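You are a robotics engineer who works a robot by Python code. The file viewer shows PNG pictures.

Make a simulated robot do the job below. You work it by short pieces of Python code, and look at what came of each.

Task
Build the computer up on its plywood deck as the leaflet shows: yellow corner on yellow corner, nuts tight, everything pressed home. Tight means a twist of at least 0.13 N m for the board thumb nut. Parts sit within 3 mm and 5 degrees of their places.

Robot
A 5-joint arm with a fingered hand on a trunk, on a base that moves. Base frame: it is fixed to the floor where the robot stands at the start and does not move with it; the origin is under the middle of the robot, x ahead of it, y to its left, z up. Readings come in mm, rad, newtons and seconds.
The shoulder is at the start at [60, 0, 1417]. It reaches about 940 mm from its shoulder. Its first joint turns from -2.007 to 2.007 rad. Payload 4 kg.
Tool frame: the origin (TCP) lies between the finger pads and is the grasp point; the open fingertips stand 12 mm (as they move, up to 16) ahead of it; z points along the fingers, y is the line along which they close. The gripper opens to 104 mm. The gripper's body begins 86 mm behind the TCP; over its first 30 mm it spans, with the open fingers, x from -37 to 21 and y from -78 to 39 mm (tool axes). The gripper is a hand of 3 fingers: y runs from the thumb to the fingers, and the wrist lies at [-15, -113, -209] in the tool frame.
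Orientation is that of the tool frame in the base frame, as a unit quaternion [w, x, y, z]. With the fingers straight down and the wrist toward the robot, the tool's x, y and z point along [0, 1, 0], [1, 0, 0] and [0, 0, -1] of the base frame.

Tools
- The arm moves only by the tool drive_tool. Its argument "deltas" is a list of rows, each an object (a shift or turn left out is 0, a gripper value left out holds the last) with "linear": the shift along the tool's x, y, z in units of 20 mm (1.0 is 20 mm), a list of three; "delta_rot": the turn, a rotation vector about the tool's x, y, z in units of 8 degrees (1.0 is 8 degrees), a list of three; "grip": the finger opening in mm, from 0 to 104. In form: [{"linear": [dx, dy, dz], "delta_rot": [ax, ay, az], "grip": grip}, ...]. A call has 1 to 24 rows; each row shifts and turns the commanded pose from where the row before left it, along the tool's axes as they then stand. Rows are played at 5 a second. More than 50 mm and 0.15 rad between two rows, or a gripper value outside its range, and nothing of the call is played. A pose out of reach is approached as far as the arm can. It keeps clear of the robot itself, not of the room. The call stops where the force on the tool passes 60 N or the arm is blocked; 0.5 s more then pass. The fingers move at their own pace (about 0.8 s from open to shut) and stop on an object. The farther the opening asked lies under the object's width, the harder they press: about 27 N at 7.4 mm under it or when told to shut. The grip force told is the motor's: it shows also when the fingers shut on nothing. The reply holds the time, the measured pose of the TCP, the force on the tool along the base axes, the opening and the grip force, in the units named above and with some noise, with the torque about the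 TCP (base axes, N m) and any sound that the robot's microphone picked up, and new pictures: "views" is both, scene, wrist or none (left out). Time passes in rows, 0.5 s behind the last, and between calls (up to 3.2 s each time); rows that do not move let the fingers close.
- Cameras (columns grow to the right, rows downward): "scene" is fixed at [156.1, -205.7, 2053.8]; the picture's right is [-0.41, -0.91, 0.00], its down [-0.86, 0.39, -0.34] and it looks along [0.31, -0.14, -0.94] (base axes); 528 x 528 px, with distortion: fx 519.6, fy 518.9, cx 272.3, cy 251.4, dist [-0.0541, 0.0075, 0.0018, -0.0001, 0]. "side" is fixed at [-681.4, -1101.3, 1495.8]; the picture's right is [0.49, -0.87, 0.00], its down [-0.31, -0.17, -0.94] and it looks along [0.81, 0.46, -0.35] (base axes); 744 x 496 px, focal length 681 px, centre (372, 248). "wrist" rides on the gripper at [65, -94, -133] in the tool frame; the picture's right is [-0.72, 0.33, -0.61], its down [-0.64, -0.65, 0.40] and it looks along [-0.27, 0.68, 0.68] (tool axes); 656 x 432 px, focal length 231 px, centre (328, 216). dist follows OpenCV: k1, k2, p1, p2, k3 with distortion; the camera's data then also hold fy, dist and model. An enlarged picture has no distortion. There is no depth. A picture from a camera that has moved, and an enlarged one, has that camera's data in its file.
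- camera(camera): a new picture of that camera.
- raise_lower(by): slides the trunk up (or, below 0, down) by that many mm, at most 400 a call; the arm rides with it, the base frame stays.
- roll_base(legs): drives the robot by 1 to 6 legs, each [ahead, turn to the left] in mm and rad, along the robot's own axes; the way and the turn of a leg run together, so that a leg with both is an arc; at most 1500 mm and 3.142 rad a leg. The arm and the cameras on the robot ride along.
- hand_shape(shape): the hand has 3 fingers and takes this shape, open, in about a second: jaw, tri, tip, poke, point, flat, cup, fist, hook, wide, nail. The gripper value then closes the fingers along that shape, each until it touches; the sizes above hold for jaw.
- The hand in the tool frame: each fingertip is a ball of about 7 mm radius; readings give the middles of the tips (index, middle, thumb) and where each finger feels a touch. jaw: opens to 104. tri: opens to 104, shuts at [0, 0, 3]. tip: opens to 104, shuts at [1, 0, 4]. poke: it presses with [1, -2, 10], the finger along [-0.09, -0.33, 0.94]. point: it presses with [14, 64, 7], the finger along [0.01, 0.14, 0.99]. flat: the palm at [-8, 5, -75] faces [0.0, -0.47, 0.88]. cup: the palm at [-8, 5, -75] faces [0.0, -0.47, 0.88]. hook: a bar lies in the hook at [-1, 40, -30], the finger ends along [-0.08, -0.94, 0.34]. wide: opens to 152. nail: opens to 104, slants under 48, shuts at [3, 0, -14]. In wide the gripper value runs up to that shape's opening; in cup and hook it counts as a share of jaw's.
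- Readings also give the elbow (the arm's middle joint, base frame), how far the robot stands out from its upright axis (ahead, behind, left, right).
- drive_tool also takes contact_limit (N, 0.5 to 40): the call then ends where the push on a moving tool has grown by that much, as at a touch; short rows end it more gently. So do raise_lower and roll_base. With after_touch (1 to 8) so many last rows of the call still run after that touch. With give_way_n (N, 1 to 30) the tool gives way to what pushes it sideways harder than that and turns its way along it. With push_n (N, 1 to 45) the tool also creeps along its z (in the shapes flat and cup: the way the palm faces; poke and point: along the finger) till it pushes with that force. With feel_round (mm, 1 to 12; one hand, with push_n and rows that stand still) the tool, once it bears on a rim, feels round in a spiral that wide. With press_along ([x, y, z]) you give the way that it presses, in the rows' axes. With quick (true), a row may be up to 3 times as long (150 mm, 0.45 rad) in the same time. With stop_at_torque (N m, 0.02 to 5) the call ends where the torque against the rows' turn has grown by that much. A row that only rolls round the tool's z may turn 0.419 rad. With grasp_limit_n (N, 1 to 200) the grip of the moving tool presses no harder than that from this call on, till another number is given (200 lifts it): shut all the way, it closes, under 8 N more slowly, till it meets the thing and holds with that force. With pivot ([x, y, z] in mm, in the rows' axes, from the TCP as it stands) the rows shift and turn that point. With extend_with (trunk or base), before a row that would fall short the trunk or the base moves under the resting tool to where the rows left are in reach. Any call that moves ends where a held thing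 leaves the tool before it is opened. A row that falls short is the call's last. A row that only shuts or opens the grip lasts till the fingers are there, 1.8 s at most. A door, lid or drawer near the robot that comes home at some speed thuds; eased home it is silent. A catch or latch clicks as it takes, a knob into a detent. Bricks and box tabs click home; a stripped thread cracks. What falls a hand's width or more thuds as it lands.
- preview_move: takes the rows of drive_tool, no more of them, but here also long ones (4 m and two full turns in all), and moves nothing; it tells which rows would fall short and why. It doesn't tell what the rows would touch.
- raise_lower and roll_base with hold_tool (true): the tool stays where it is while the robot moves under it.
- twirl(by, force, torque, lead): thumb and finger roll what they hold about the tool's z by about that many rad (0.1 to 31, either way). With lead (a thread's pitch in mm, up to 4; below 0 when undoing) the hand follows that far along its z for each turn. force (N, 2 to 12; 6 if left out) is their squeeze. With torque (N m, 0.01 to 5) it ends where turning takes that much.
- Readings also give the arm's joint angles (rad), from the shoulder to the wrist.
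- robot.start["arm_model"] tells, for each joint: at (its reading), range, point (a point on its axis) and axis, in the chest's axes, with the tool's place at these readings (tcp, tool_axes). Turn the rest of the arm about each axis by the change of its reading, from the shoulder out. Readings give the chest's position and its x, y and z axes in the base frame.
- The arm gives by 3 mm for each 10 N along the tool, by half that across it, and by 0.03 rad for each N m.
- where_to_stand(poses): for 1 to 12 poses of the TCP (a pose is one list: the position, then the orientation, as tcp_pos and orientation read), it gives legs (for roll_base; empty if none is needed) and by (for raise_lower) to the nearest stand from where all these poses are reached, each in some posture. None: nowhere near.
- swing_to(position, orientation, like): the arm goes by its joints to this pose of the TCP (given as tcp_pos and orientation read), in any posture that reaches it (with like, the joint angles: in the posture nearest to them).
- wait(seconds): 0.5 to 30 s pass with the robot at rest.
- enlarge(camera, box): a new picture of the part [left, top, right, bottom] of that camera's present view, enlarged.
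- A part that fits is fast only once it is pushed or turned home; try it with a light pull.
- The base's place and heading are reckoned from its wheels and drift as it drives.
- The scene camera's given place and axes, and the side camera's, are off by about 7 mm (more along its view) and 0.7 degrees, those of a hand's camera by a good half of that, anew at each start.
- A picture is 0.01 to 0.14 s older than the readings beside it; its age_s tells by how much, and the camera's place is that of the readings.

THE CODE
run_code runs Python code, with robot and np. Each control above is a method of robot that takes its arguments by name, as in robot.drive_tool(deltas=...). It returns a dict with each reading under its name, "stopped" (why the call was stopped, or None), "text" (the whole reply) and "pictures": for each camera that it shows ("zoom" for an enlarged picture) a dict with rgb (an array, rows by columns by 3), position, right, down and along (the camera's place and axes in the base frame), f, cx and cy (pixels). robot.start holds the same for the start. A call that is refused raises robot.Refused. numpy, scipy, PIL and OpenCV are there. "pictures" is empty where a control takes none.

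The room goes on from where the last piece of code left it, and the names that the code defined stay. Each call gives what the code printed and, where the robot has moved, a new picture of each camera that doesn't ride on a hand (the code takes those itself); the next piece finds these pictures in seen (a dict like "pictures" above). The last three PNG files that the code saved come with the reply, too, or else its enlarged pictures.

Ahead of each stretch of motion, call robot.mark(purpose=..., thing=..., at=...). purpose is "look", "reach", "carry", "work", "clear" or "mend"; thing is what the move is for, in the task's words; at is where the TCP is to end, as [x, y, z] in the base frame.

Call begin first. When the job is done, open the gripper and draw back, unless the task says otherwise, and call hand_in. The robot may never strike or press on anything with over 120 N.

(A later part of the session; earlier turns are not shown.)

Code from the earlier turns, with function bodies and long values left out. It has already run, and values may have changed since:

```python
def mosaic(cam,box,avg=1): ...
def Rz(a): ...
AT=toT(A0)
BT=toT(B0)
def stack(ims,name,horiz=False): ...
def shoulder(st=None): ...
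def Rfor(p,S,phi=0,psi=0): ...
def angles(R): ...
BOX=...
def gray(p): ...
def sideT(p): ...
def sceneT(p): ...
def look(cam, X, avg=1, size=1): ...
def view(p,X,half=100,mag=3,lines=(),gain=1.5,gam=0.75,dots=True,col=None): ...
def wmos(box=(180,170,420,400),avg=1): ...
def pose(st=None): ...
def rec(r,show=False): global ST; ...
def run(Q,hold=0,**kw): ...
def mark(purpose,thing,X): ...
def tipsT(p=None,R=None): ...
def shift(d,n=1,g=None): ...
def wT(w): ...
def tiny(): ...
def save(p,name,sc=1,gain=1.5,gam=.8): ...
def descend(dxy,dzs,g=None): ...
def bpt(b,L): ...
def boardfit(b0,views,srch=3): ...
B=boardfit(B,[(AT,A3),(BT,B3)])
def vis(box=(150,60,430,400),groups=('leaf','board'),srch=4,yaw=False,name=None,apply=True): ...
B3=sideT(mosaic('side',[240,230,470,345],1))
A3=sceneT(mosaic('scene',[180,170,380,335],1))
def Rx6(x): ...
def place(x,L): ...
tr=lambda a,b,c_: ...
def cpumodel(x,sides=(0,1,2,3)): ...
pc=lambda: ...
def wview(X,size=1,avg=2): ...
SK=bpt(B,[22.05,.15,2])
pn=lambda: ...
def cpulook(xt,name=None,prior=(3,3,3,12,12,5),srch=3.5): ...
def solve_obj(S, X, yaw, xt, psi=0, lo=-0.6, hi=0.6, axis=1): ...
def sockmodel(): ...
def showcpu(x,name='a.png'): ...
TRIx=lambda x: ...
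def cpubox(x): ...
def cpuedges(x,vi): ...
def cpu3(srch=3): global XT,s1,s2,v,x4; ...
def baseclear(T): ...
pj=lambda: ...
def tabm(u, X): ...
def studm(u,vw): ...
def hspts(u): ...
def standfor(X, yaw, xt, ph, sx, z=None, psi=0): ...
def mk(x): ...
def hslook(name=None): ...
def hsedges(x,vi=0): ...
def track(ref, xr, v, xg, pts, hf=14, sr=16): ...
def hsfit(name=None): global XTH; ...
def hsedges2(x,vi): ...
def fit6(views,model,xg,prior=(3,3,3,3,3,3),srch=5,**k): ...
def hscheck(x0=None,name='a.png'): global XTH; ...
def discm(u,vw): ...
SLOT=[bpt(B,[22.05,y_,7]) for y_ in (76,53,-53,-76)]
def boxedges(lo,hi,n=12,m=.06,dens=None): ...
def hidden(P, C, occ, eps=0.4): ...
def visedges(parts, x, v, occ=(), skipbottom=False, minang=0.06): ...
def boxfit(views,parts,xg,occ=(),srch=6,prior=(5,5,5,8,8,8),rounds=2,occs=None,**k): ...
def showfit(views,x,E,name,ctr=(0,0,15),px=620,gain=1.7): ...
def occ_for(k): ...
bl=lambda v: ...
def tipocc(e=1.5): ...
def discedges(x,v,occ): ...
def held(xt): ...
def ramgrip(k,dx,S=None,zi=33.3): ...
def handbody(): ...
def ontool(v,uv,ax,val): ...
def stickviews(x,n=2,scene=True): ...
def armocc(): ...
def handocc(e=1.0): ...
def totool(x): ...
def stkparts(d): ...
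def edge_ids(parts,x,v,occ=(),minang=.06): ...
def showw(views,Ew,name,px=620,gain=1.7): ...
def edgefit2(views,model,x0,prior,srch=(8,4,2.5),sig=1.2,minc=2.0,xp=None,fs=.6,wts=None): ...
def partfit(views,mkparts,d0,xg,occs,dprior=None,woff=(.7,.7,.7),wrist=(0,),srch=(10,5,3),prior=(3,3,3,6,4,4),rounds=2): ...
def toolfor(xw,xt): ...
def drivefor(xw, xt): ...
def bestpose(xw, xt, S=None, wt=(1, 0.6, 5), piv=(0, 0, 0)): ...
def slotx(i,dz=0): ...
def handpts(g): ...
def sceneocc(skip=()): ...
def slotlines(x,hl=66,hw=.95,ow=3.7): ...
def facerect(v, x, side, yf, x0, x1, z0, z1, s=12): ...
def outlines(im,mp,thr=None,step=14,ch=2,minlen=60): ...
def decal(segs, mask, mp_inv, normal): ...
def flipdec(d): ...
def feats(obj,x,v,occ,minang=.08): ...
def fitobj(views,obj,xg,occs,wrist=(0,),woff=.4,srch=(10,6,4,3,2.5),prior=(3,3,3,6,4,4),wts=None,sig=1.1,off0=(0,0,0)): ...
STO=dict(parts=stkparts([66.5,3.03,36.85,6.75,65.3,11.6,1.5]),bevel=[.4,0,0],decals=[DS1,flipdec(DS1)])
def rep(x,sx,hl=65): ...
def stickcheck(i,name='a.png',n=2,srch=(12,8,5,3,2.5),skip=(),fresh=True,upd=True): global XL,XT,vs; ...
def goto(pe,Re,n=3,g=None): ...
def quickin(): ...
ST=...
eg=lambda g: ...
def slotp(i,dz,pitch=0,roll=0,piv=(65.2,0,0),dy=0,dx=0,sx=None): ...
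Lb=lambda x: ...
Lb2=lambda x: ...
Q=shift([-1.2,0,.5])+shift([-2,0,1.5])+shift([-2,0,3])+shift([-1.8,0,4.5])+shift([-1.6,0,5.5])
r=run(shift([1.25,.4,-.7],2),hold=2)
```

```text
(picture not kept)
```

```python
mark('work','RAM stick',pose()[0]-[0,0,10])
r=run(descend([.6,0],[.5,1.5,2.5,3.5,4.5,5.5,6.5,7.5]),contact_limit=4)
q=vis((100,0,560,432),srch=4);stickcheck(0,name=None);tiny()
```

```text
T [ 117.9  -386.6    69.65] ypp [-90.88  31.49  -0.76] F [ 0.38 -0.55  2.1 ] gap 1.7 gf 21.8 touch: [[8.8, 3.5, 3.4], [-10.1, 3.3, 3.4], [2.9, -3.6, 3.5]] stops so far: 1 stopped in row 8: the force on the tool changed by as much as was asked; the commanded pose now lies on the row's line, as far along as the tool got
n 128 inl 126 med px 0.48 sd [0.19 0.08 0.2 ] [0.02 0.04 0.02]
moved [-0.39  0.75 -1.16] [-0.06 -0.08 -0.06] S [-320.65  210.74  441.69]
centre [0.48 0.46 0.43] front [-64.48   0.77  -2.09] rear [65.43  0.15  2.95] rot [ 0.74 -2.23 -0.26] woff [ 0.07 -0.28  0.12] ([(513, 383, 0.5), (266, 254, 0.3), (66, 63, 0.28)], array([0.13, 0.12, 0.1 , 0.24, 0.17, 0.11])) moved [ 0.22 -0.07  0.43  0.37 -0.76 -0.32]
at 902 s; pictures: scene, side, t.png
```

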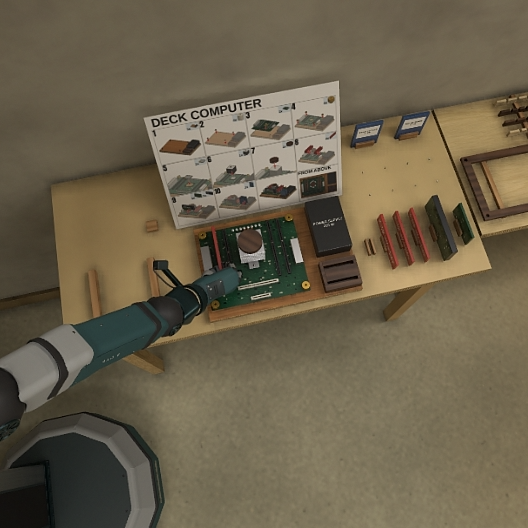

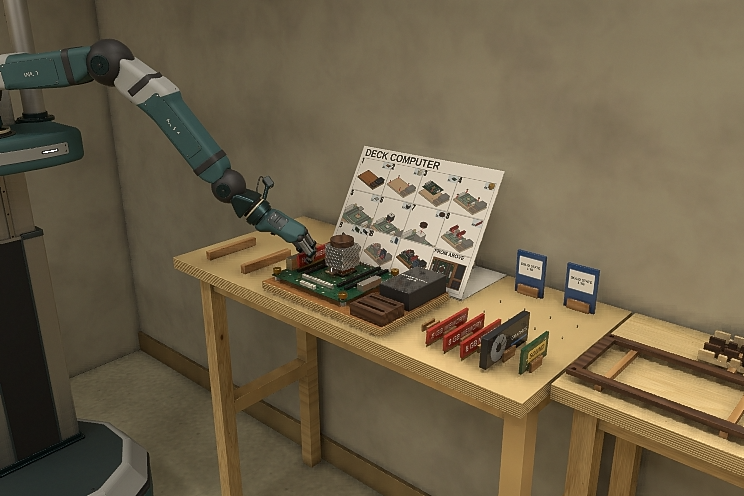

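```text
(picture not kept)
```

```python
def tiltshift(d,dphi=0,dpsi=0,g=None):
    p0,R0=pose();S=shoulder();a0=angles(R0)[1:];dR=Rfor(p0,S,*a0).T@R0;p1=p0+np.array(d,float)
    return [(p1,Rfor(p1,S,*(a0+np.radians([dphi,dpsi])))@dR,g)]
Q=tiltshift([-1,0,0],-.4)
for k in range(1,9): Q+=tiltshift([-1.3-.22*k,0,-1.5*k],-.6)
r=run(Q,contact_limit=16)
q=vis((100,0,560,432),srch=4);stickcheck(0,name=None);tiny()
```

```text
T [ 116.83 -386.48   61.39] ypp [-90.5   31.13  -1.07] F [ 0.86  0.32 12.5 ] gap 1.8 gf 22.2 touch: [[9.4, 4.3, 3.3], [-11.3, 3.0, 3.2], [3.6, -3.6, 3.2]] stops so far: 1
n 126 inl 124 med px 0.47 sd [0.18 0.08 0.19] [0.02 0.04 0.02]
moved [-0.34 -0.08  2.74] [-0.15 -0.16 -0.08] S [-321.59  212.31  444.23]
centre [ 0.37  0.49 -1.97] front [-64.52   0.49  -5.86] rear [65.25  0.5   1.92] rot [ 2.84 -3.43  0.09] woff [ 0.19 -0.08  0.08] ([(521, 407, 0.52), (223, 208, 0.46), (68, 66, 0.29)], array([0.14, 0.13, 0.12, 0.25, 0.17, 0.12])) moved [ 1.06  0.64  2.21  4.18 -2.75 -0.03]
at 904 s; pictures: scene, side, t.png
```

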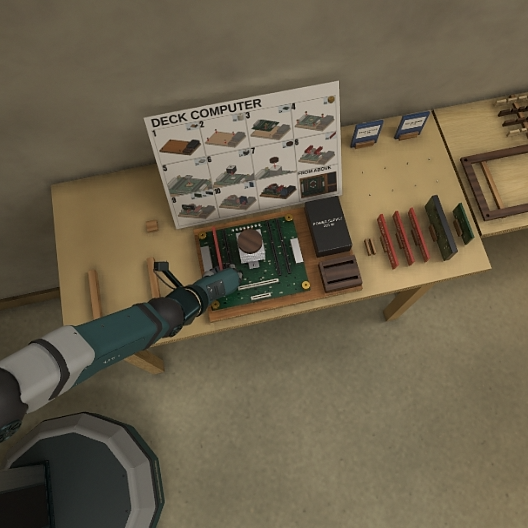

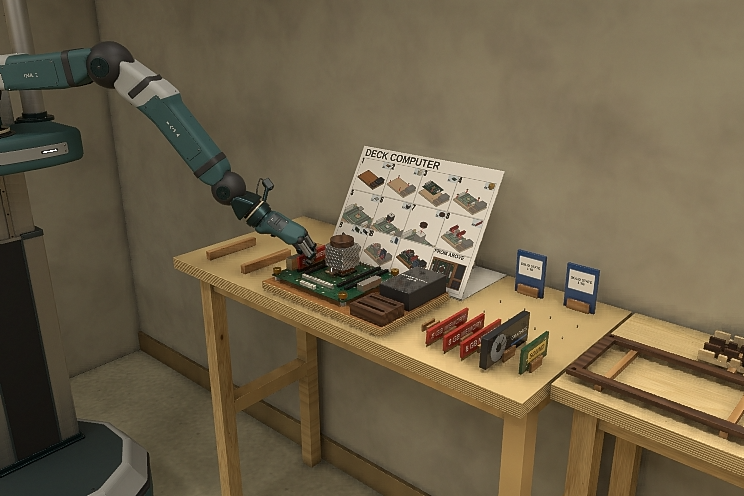

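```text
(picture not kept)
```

```python
Q=[]
for k in range(1,9): Q+=shift([-.15*k,min(1,.35*k),-1.4*k])
r=run(Q,contact_limit=16);print(r['fingertips'])
q=vis((100,0,560,432),srch=4);stickcheck(0,name=None);tiny()
```

```text
T [ 109.54 -387.78   55.  ] ypp [-90.88  30.99  -1.1 ] F [-0.52 -2.09  5.9 ] gap 3.5 gf 22.0 stops so far: 1
[[8.9, 8.9, 3.4], [-10.5, 6.6, 3.6], [4.2, -0.6, 0.3]]
n 111 inl 109 med px 0.44 sd [0.22 0.09 0.24] [0.02 0.05 0.03]
moved [0.68 1.69 1.11] [-0.23 -0.25  0.09] S [-322.74  214.23  443.94]
centre [ -6.83   1.34 -10.75] front [-71.78   1.21 -13.37] rear [58.11  1.48 -8.12] rot [ 4.57 -2.31  0.21] woff [-0.06 -0.14  0.08] ([(61, 37, 0.68), (118, 47, 1.5), (65, 65, 0.37)], array([0.24, 0.23, 0.21, 0.59, 0.42, 0.27])) moved [-0.86  0.71 -0.66  3.08  1.72  0.88]
at 906 s; pictures: scene, side, t.png
```

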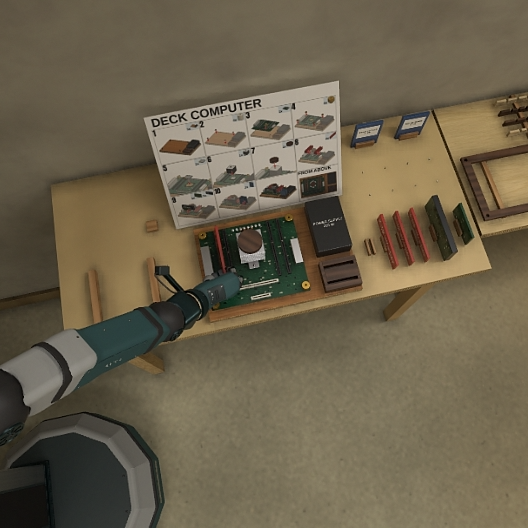

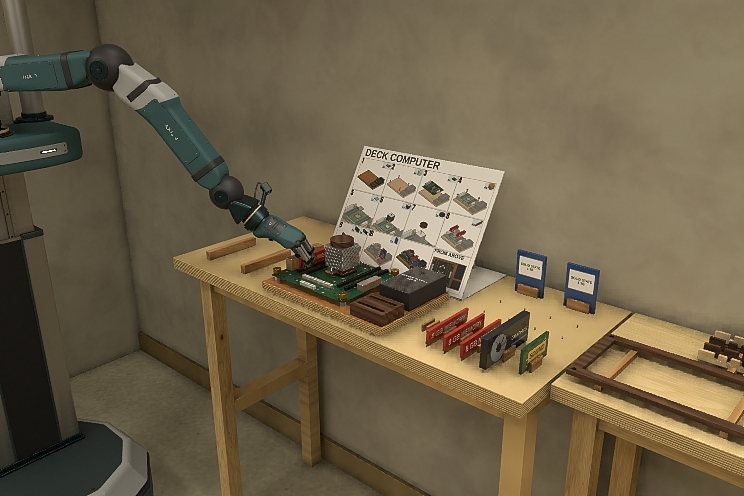

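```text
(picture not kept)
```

```python
print(ST['text'])
sx=slotx(0);w=wT(wmos((160,170,420,370),1));sd_=look('side',place(sx,[-20,0,15]),3);sc_=look('scene',place(sx,[0,0,15]),2)
save(w,'a.png',1.1,2,.75)
stack([view(sd_,place(sx,[-20,0,15]),160,3,[],gain=2.2),view(sc_,place(sx,[0,0,15]),240,2,[],gain=2)],'b.png',True)
```

```text
time_s: 906.4
tcp_pos: [516.9, -221.5, 915.1]
orientation: [0.03, 0.961, -0.069, 0.267]
force: [-0.8, -2.0, 5.9]
moment: [0.36, 0.03, 0.21]
finger_gap: 3.5
grip_force: 22.0
shape: jaw
fingertips: [[8.9, 8.9, 3.4], [-10.5, 6.6, 3.6], [4.2, -0.6, 0.3]]
joint angles: [-0.578, 1.319, 0.0, 1.203, 0.0, -0.213, 0.77]
elbow: [318.0, 126.0, 1351.7]
joints allow a turn about the tool's z of: [0.0, 0.0]
trunk travel left (down, up): [-816.0, 174.0]
robot x, y, heading: [181.4, 492.4, -1.707]
stands out: [706.0, 286.0, 452.0, 326.0]
chest position: [177.7, 491.4, 1301.5]
chest axes: [[-0.1382, -0.9904, 0.0018], [0.9904, -0.1382, 0.0026], [-0.0023, 0.0021, 1.0]]
stops so far: 1
at 906 s; pictures: a.png, b.png
```

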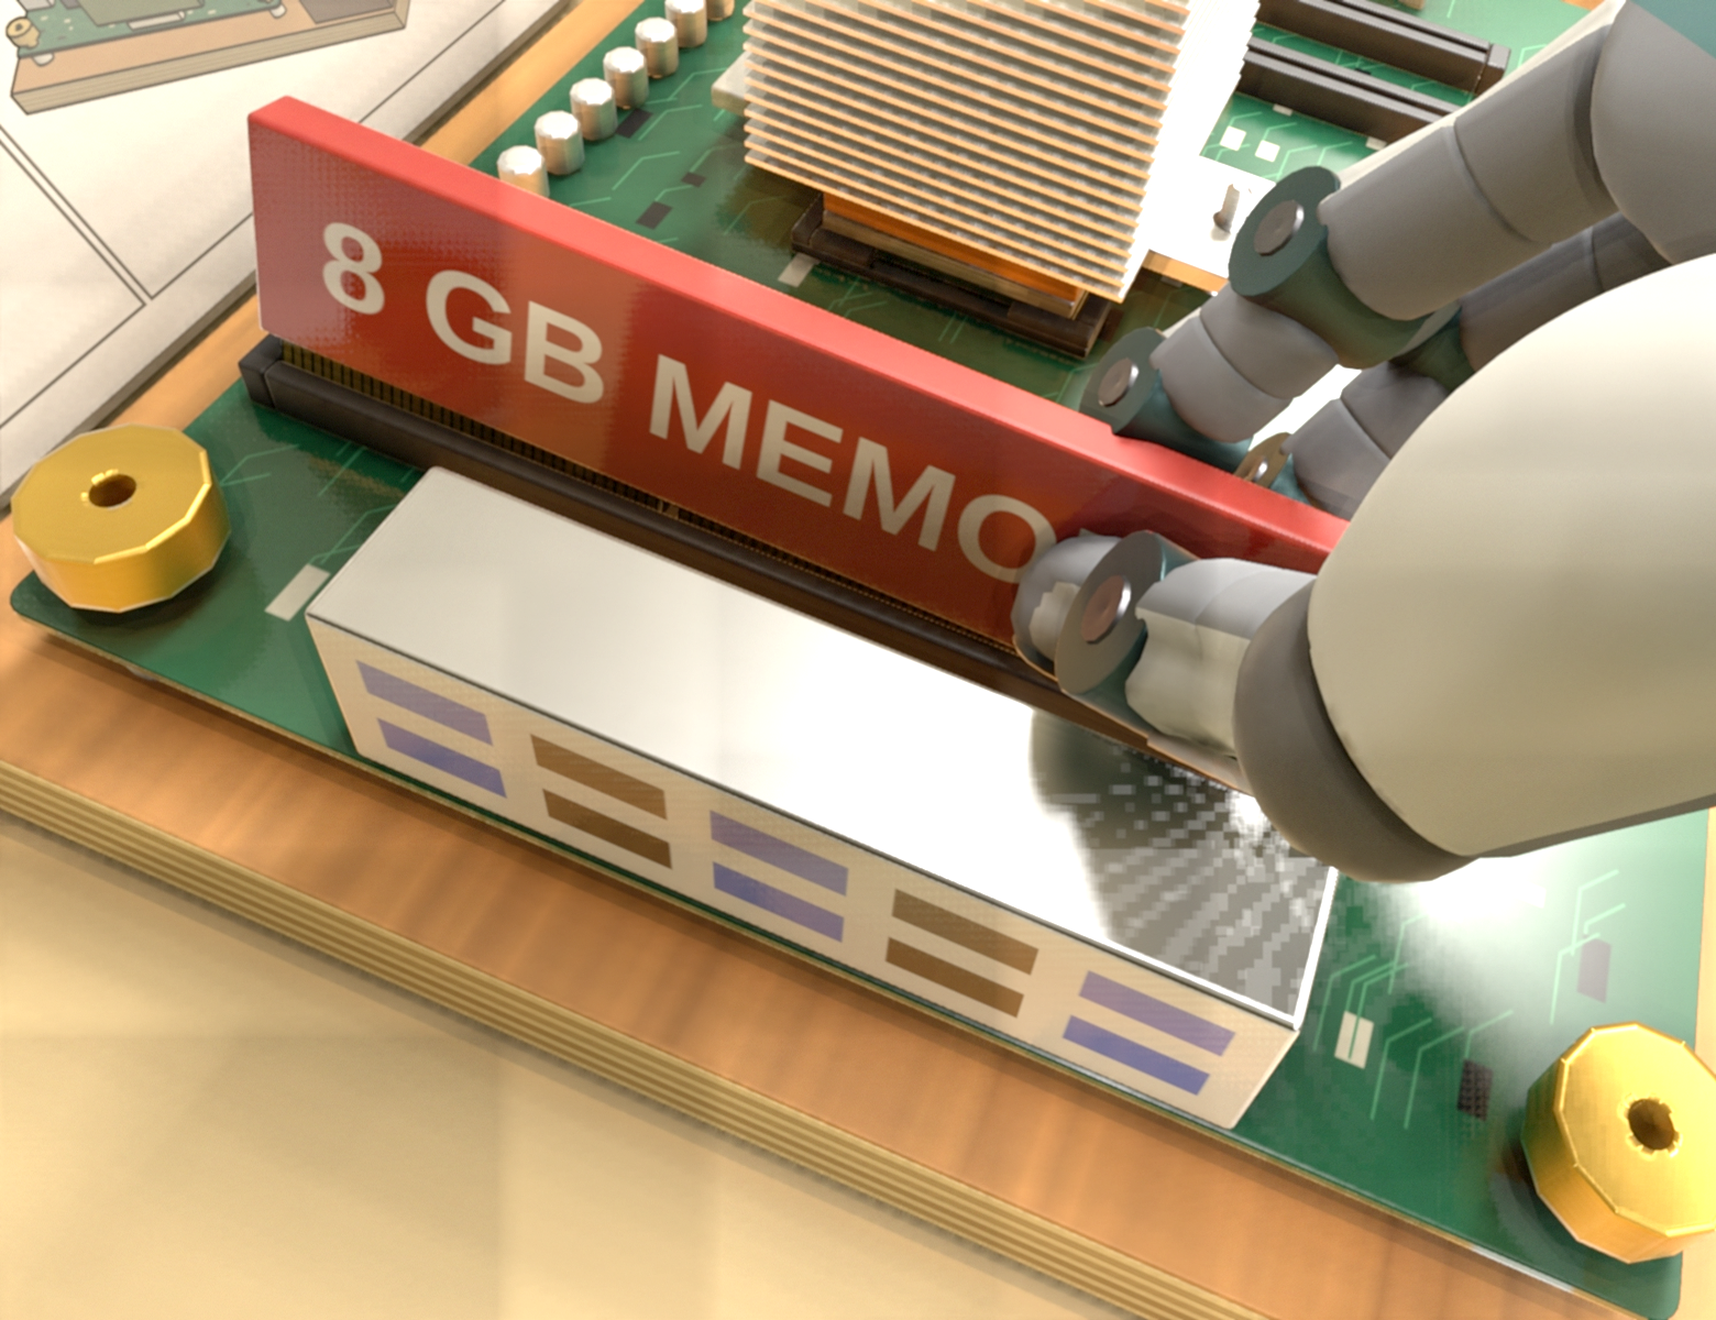

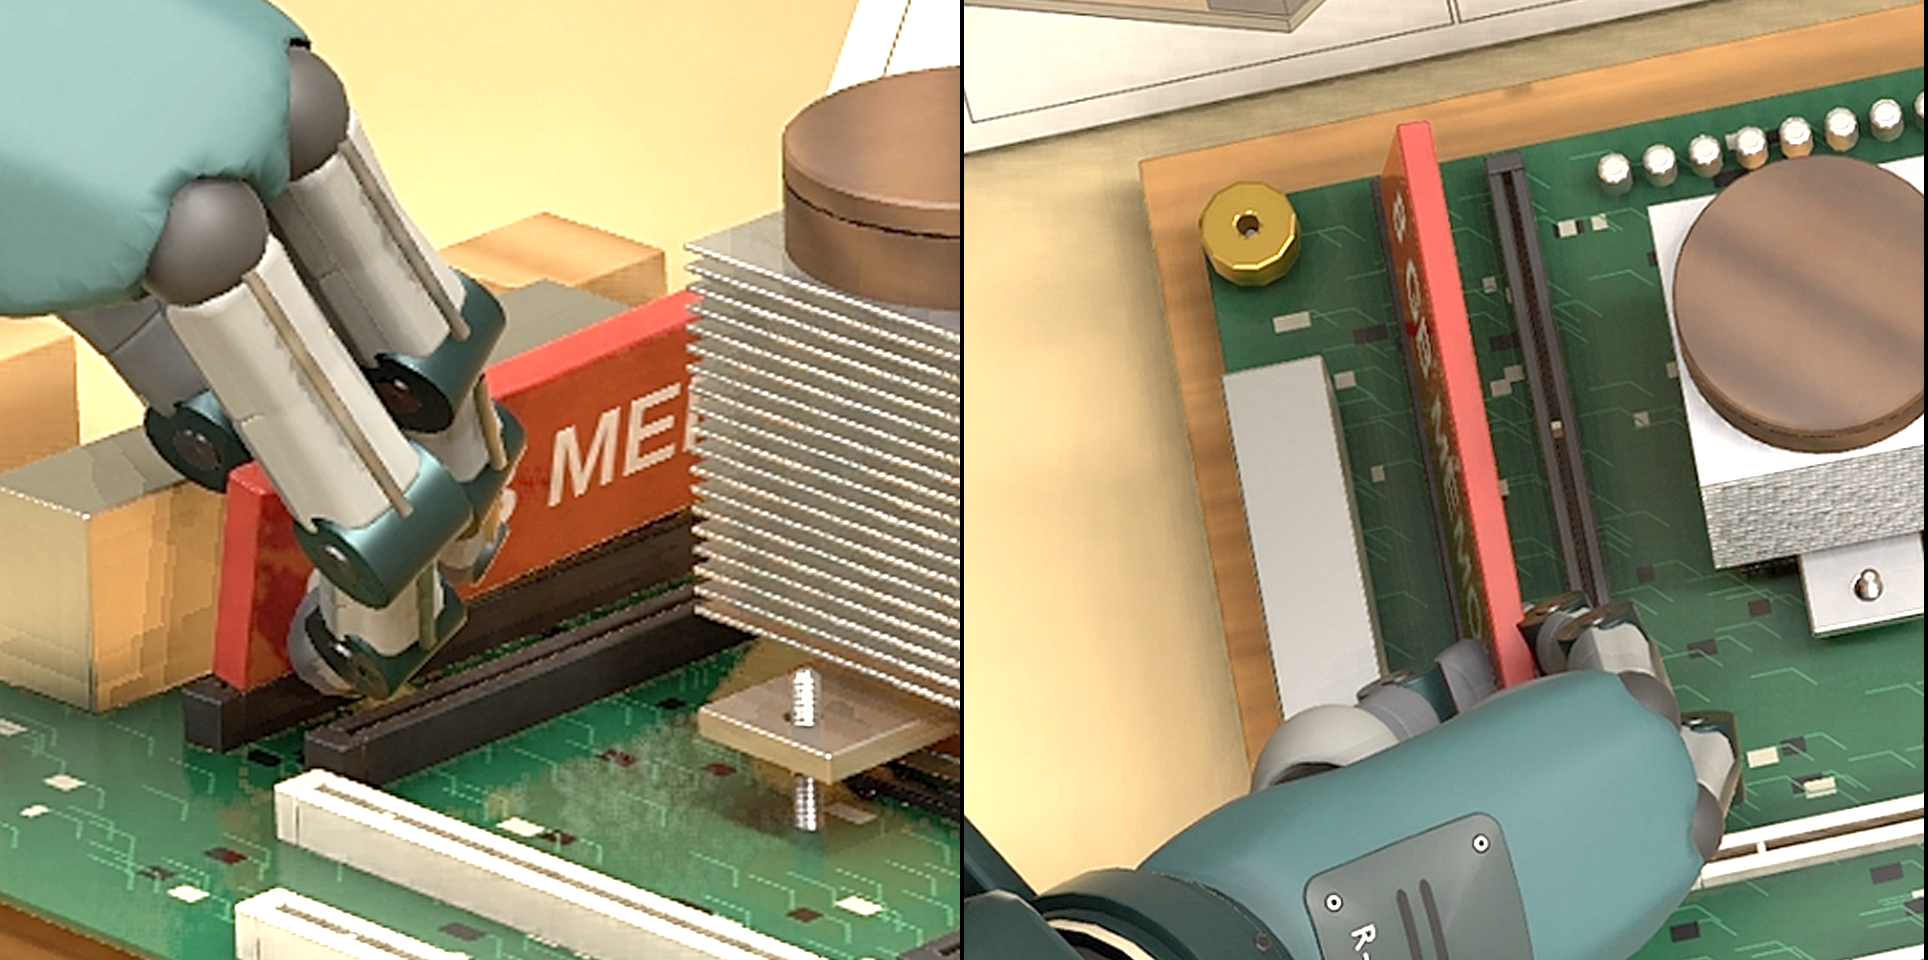

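```python
vs=[w,sd_,sc_];sx=slotx(0);HO=handocc(2)+handbody()+sceneocc()+[(sx,[-70,-3.8,-7],[70,3.8,0])]
best=None
for roll in (9,12,15):
  for pit in (-1,-2.5):
    g_=slotp(0,-6,pit,roll,piv=(-65,0,0),dy=1.3,dx=.4)
    x,off,inf,Ew=fitobj(vs,STO,g_,[HO,HO+armocc(),HO+armocc()],srch=(14,10,6,3,2.5),woff=.3);sc=sum(a[1] for a in inf[0])
    if best is None or sc>best[0]: best=(sc,x,off,inf,Ew)
_,x,off,inf,Ew=best;print(*rep(x,sx),off,inf);showw(vs,Ew,'a.png',px=660,gain=2)
print(tipsT()-SLOT[0],'io edge',BOX['io'][0][1]-SLOT[0][1],62.6-42.6)
print((tipsT()-x[:3])@Rx6(x))
```

```text
centre [ 0.52  0.19 -3.59] front [-64.45   0.56  -5.24] rear [65.5  -0.18 -1.95] rot [11.96 -1.48 -0.18] [ 0.31 -0.13 -0.  ] ([(490, 417, 0.31), (174, 165, 0.31), (191, 154, 0.48)], array([0.14, 0.14, 0.11, 0.35, 0.18, 0.12]))
[[-35.07  -9.26  15.34]
 [-51.57  -6.91   5.14]
 [-40.55   0.32  15.4 ]] io edge 18.14770008704562 20.0
[[-34.97  -5.64  21.47]
 [-51.75  -5.6   11.46]
 [-40.58   3.7   19.69]]
at 906 s; pictures: a.png
```

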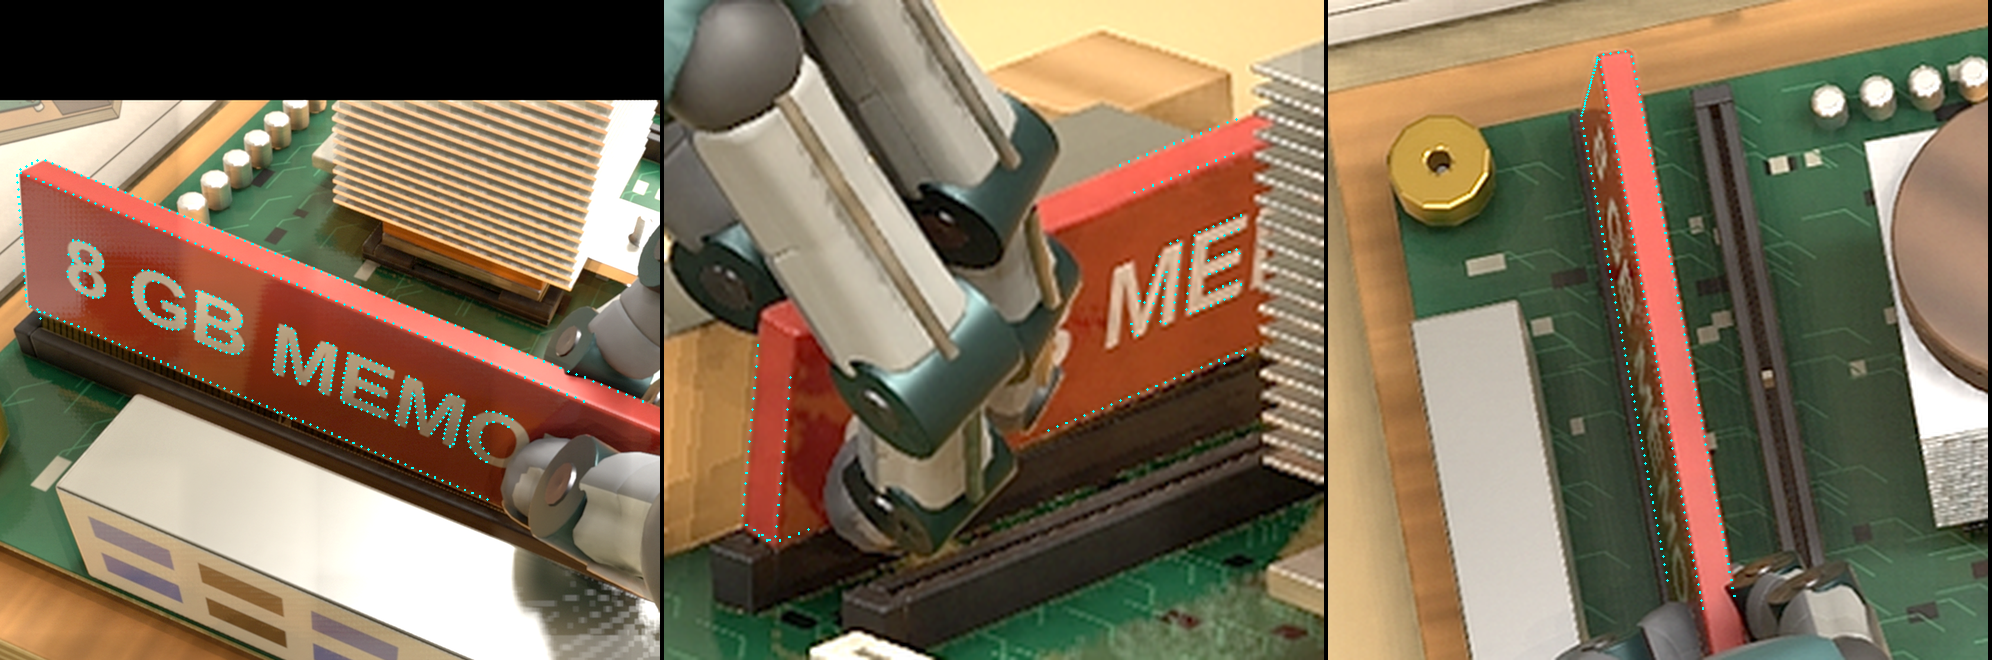

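```python
mark('mend','RAM stick',pose()[0]+[0,0,15])
Q=shift([0,-.3,.8],1,6.5)+shift([0,-.6,2])+shift([0,-.8,3.5])+shift([0,-1,5])
r=run(Q,hold=1);print(r['fingertips'],tipsT()-SLOT[0])
q=vis((100,0,560,432),srch=4)
def stickfree(i,guesses,name='a.png',n=2,skip=()):
    global vs,XL
    sx=slotx(i);vs=[wT(wmos((160,170,420,370),1)),look('side',place(sx,[-10,0,15]),n),look('scene',place(sx,[0,0,15]),n)];HO=handocc(2)+handbody()+sceneocc(skip)+[(sx,[-70,-3.8,-7],[70,3.8,0])];best=None
    for g_ in guesses:
        x,off,inf,Ew=fitobj(vs,STO,g_,[HO,HO+armocc(),HO+armocc()],srch=(14,10,6,3,2.5),woff=.3);sc=sum(a[1] for a in inf[0])
        if best is None or sc>best[0]: best=(sc,x,off,inf,Ew)
    _,XL,off,inf,Ew=best;print(*rep(XL,sx),off,inf[0])
    if name: showw(vs,Ew,name,px=660,gain=2)
    return XL
stickfree(0,[slotp(0,dz,0,roll,piv=(0,0,0),dy=.4,dx=.5) for roll in (0,4,8,12) for dz in (-4,-2)])
```

```text
T [ 115.69 -384.39   59.21] ypp [-90.49  30.68  -0.55] F [ 0.46 -5.59  3.9 ] gap 5.9 gf 0.2 stops so far: 1
[[6.9, 12.3, 4.2], [-11.6, 10.3, 4.6], [1.2, -8.0, 2.7]] [[-30.87 -10.92  16.64]
 [-46.56  -8.88   6.83]
 [-36.36   9.41  14.82]]
n 113 inl 108 med px 0.94 sd [0.28 0.11 0.29] [0.03 0.07 0.03]
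moved [-3.31 -1.12 -0.56] [-0.04  0.15 -0.02] S [-325.03  212.69  444.57]
centre [ 1.5  -1.76 -5.99] front [-63.5   -1.28  -6.52] rear [66.49 -2.24 -5.46] rot [ 8.   -0.5  -0.39] [-0.04  0.17 -0.11] [(159, 104, 0.67), (73, 44, 1.04), (202, 157, 0.65)]
at 920 s; pictures: scene, side, a.png
```

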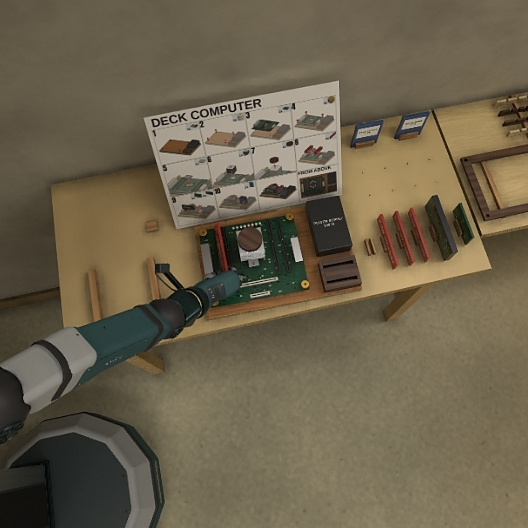

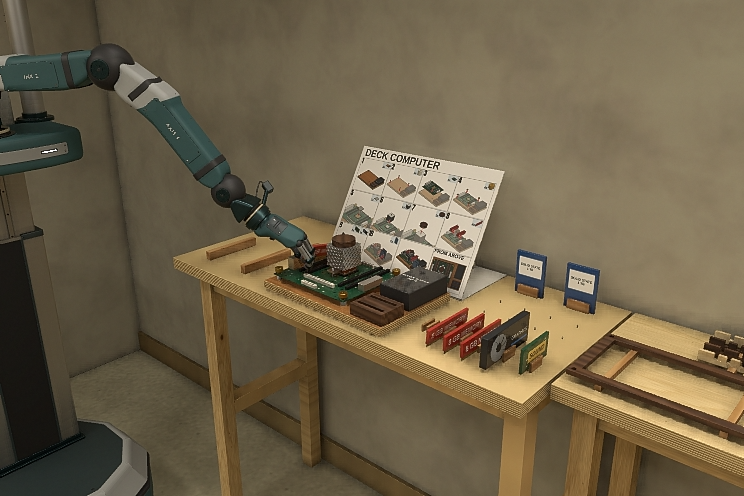

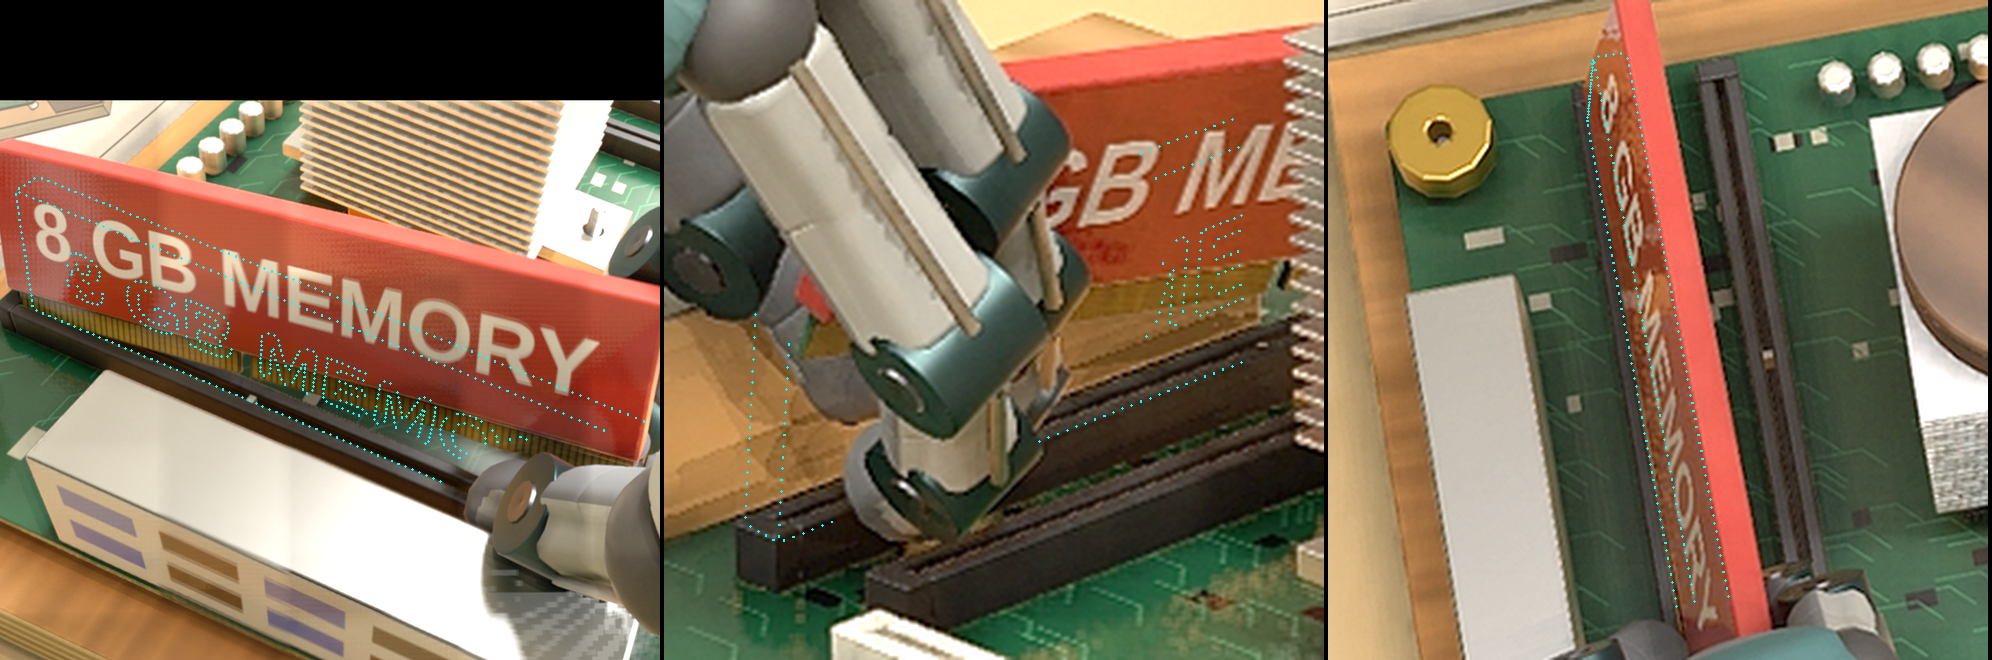

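```python
print(ST['text'])
w=wT(wmos((130,130,470,400),1));sd_=look('side',place(sx,[-20,0,25]),3);sc_=look('scene',place(sx,[0,0,15]),2)
save(w,'a.png',.85,2,.75)
stack([view(sd_,place(sx,[-20,0,25]),160,3,bl(sd_),gain=2.2),view(sc_,place(sx,[0,0,15]),240,2,[],gain=2)],'b.png',True)
```

```text
time_s: 909.2
tcp_pos: [522.5, -221.8, 916.8]
orientation: [0.023, 0.962, -0.069, 0.264]
force: [-0.3, -5.6, 3.9]
moment: [0.38, 0.17, 0.18]
finger_gap: 5.9
grip_force: 0.2
shape: jaw
fingertips: [[6.9, 12.3, 4.2], [-11.6, 10.3, 4.6], [1.2, -8.0, 2.7]]
joint angles: [-0.585, 1.318, 0.0, 1.19, 0.0, -0.188, 0.771]
elbow: [317.1, 125.3, 1350.3]
joints allow a turn about the tool's z of: [0.0, 0.0]
trunk travel left (down, up): [-815.0, 175.0]
robot x, y, heading: [181.4, 492.4, -1.707]
stands out: [708.0, 286.0, 456.0, 326.0]
chest position: [179.2, 491.1, 1302.7]
chest axes: [[-0.1378, -0.9905, 0.0004], [0.9905, -0.1378, 0.001], [-0.001, 0.0005, 1.0]]
stops so far: 1
at 920 s; pictures: a.png, b.png
```

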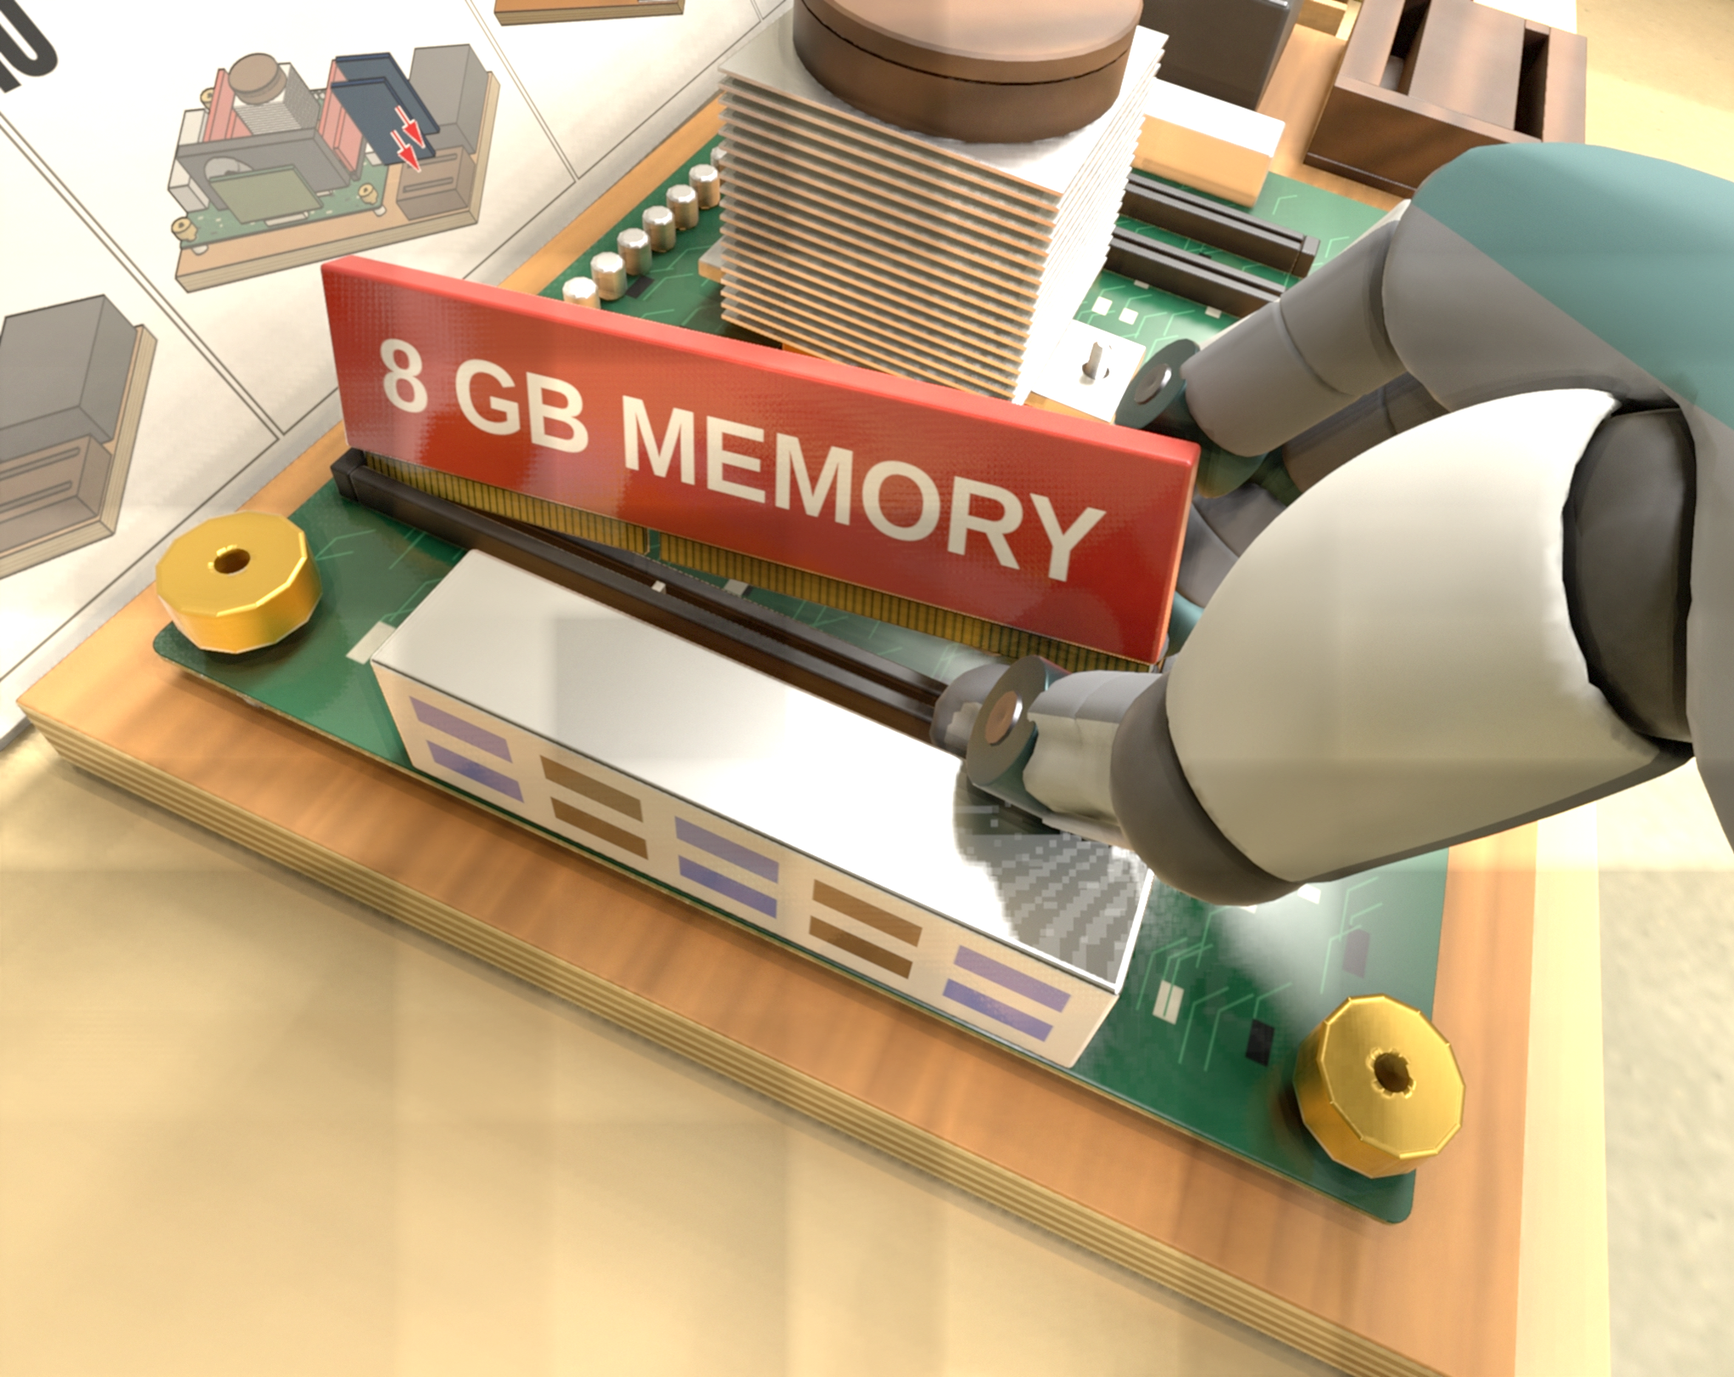

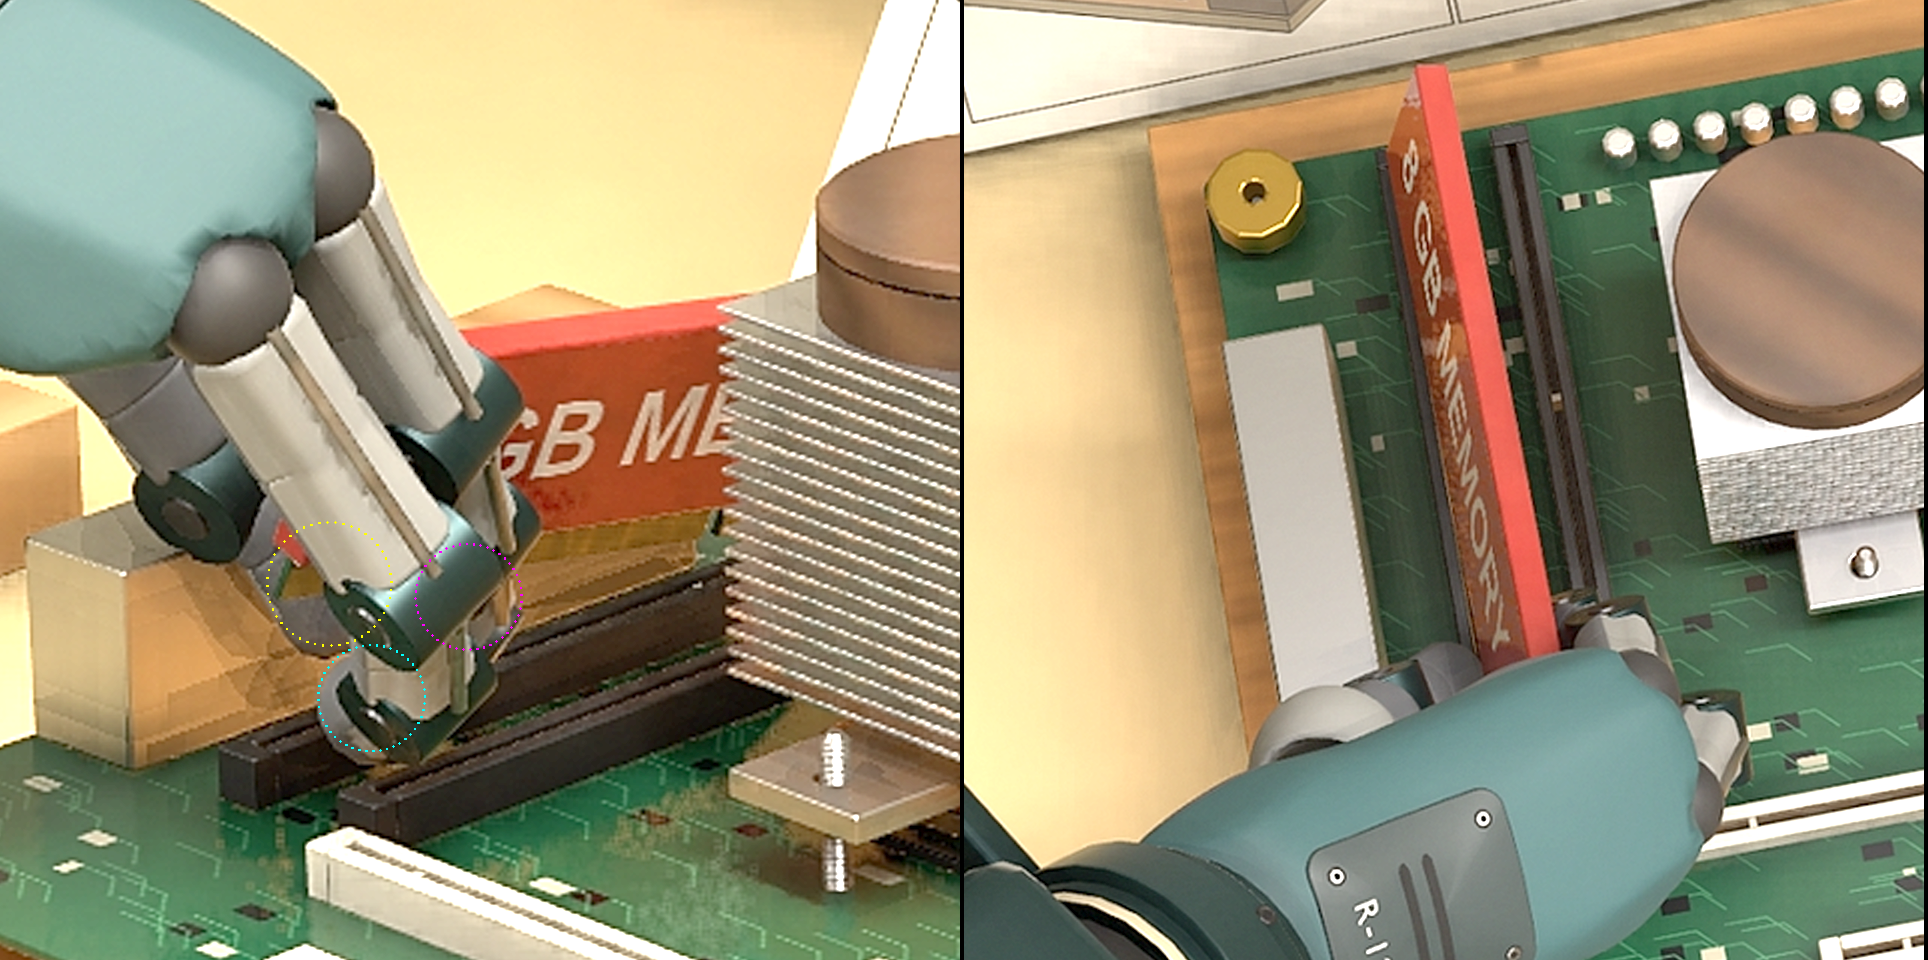

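```python
BREF=B.copy();BOXREF={k:BOX[k] for k in ('psu','bay','deck','board','io','hs','conn','disc')};PLACED={}
def setB(b):
    global B,SK,SLOT
    B=np.array(b,float);SK=bpt(B,[22.05,.16,2]);SLOT=[bpt(B,[22.05,y_,7]) for y_ in (76,53,-53,-76)]
    for k,(lo,hi) in BOXREF.items():
        P=np.array([[x,y,0] for x in (lo[0],hi[0]) for y in (lo[1],hi[1])],float)-np.r_[BREF[:2],0];P=P@Rz(np.radians(B[5]-BREF[5])).T+np.r_[B[:2],0]
        BOX[k]=([*P[:,:2].min(0),lo[2]],[*P[:,:2].max(0),hi[2]])
    for k,(lo,hi) in PLACED.items():
        P=np.array([bpt(B,[x,y,0]) for x in (lo[0],hi[0]) for y in (lo[1],hi[1])]);BOX[k]=([*P[:,:2].min(0),0],[*P[:,:2].max(0),35.6+hi[2]])
def redeck(d=(0,0,0),srch=4):
    global A3,B3
    A3=sceneT(mosaic('scene',[180,200,330,335],1));B3=sideT(mosaic('side',[260,235,400,320],1));gray(A3);gray(B3)
    b=boardfit(B+[d[0],d[1],0,0,0,d[2]],[(AT,A3),(BT,B3)],srch);b=boardfit(b,[(AT,A3),(BT,B3)],2);setB(b)
redeck((5,-2,0),7)
r=robot.wait(seconds=.5);rec(r);print(r['fingertips'])
q=vis((100,0,560,432),groups=('leaf',),srch=8,yaw=False);q=vis((100,0,560,432),srch=3)
sx=slotx(0)
x=stickfree(0,[slotp(0,-3,pit,roll,piv=(65,0,0),dy=.5,dx=0) for roll in (12,16,20) for pit in (8,10,12)])
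print(tipsT()-SLOT[0]);print((tipsT()-x[:3])@Rx6(x))
```

```text
board [ 136.41 -462.09   35.6     0.      0.     -1.56] 28 0.27
board [ 136.42 -462.1    35.6     0.      0.     -1.55] 28 0.19
T [ 109.9  -385.31   57.96] ypp [-90.64  30.65  -0.5 ] F [ 0.64 -3.95  3.9 ] gap 4.5 gf 0.1 mean force: [-5.91, -0.85, 13.82] stops so far: 1
[[6.9, 10.3, 4.2], [-11.6, 10.3, 4.6], [1.2, -7.8, 1.9]]
n 107 inl 98 med px 0.87 sd [0.38 0.12 0.29] [0.03 0.07 0.04]
moved [ 2.44 -0.54 -0.95] [-0.14 -0.25  0.07] S [-322.47  212.21  443.63]
n 114 inl 111 med px 0.46 sd [0.21 0.09 0.18] [0.02 0.05 0.02]
moved [ 0.55 -0.   -0.02] [-0.18 -0.2  -0.03] S [-321.92  212.21  443.6 ]
centre [ 1.17 -0.18  8.6 ] front [-62.7   -1.27  20.63] rear [65.04  0.91 -3.43] rot [18.   10.73 -0.72] [ 0.09 -0.56  0.32] [(782, 579, 0.52), (156, 147, 0.48), (602, 578, 0.31)]
[[-39.66  -9.52  14.39]
 [-55.37  -9.43   4.61]
 [-45.53   8.64  13.3 ]]
[[-41.1   -9.81   1.27]
 [-54.73 -13.77 -10.6 ]
 [-46.84   6.71  -6.44]]
at 931 s; pictures: scene, side, a.png
```

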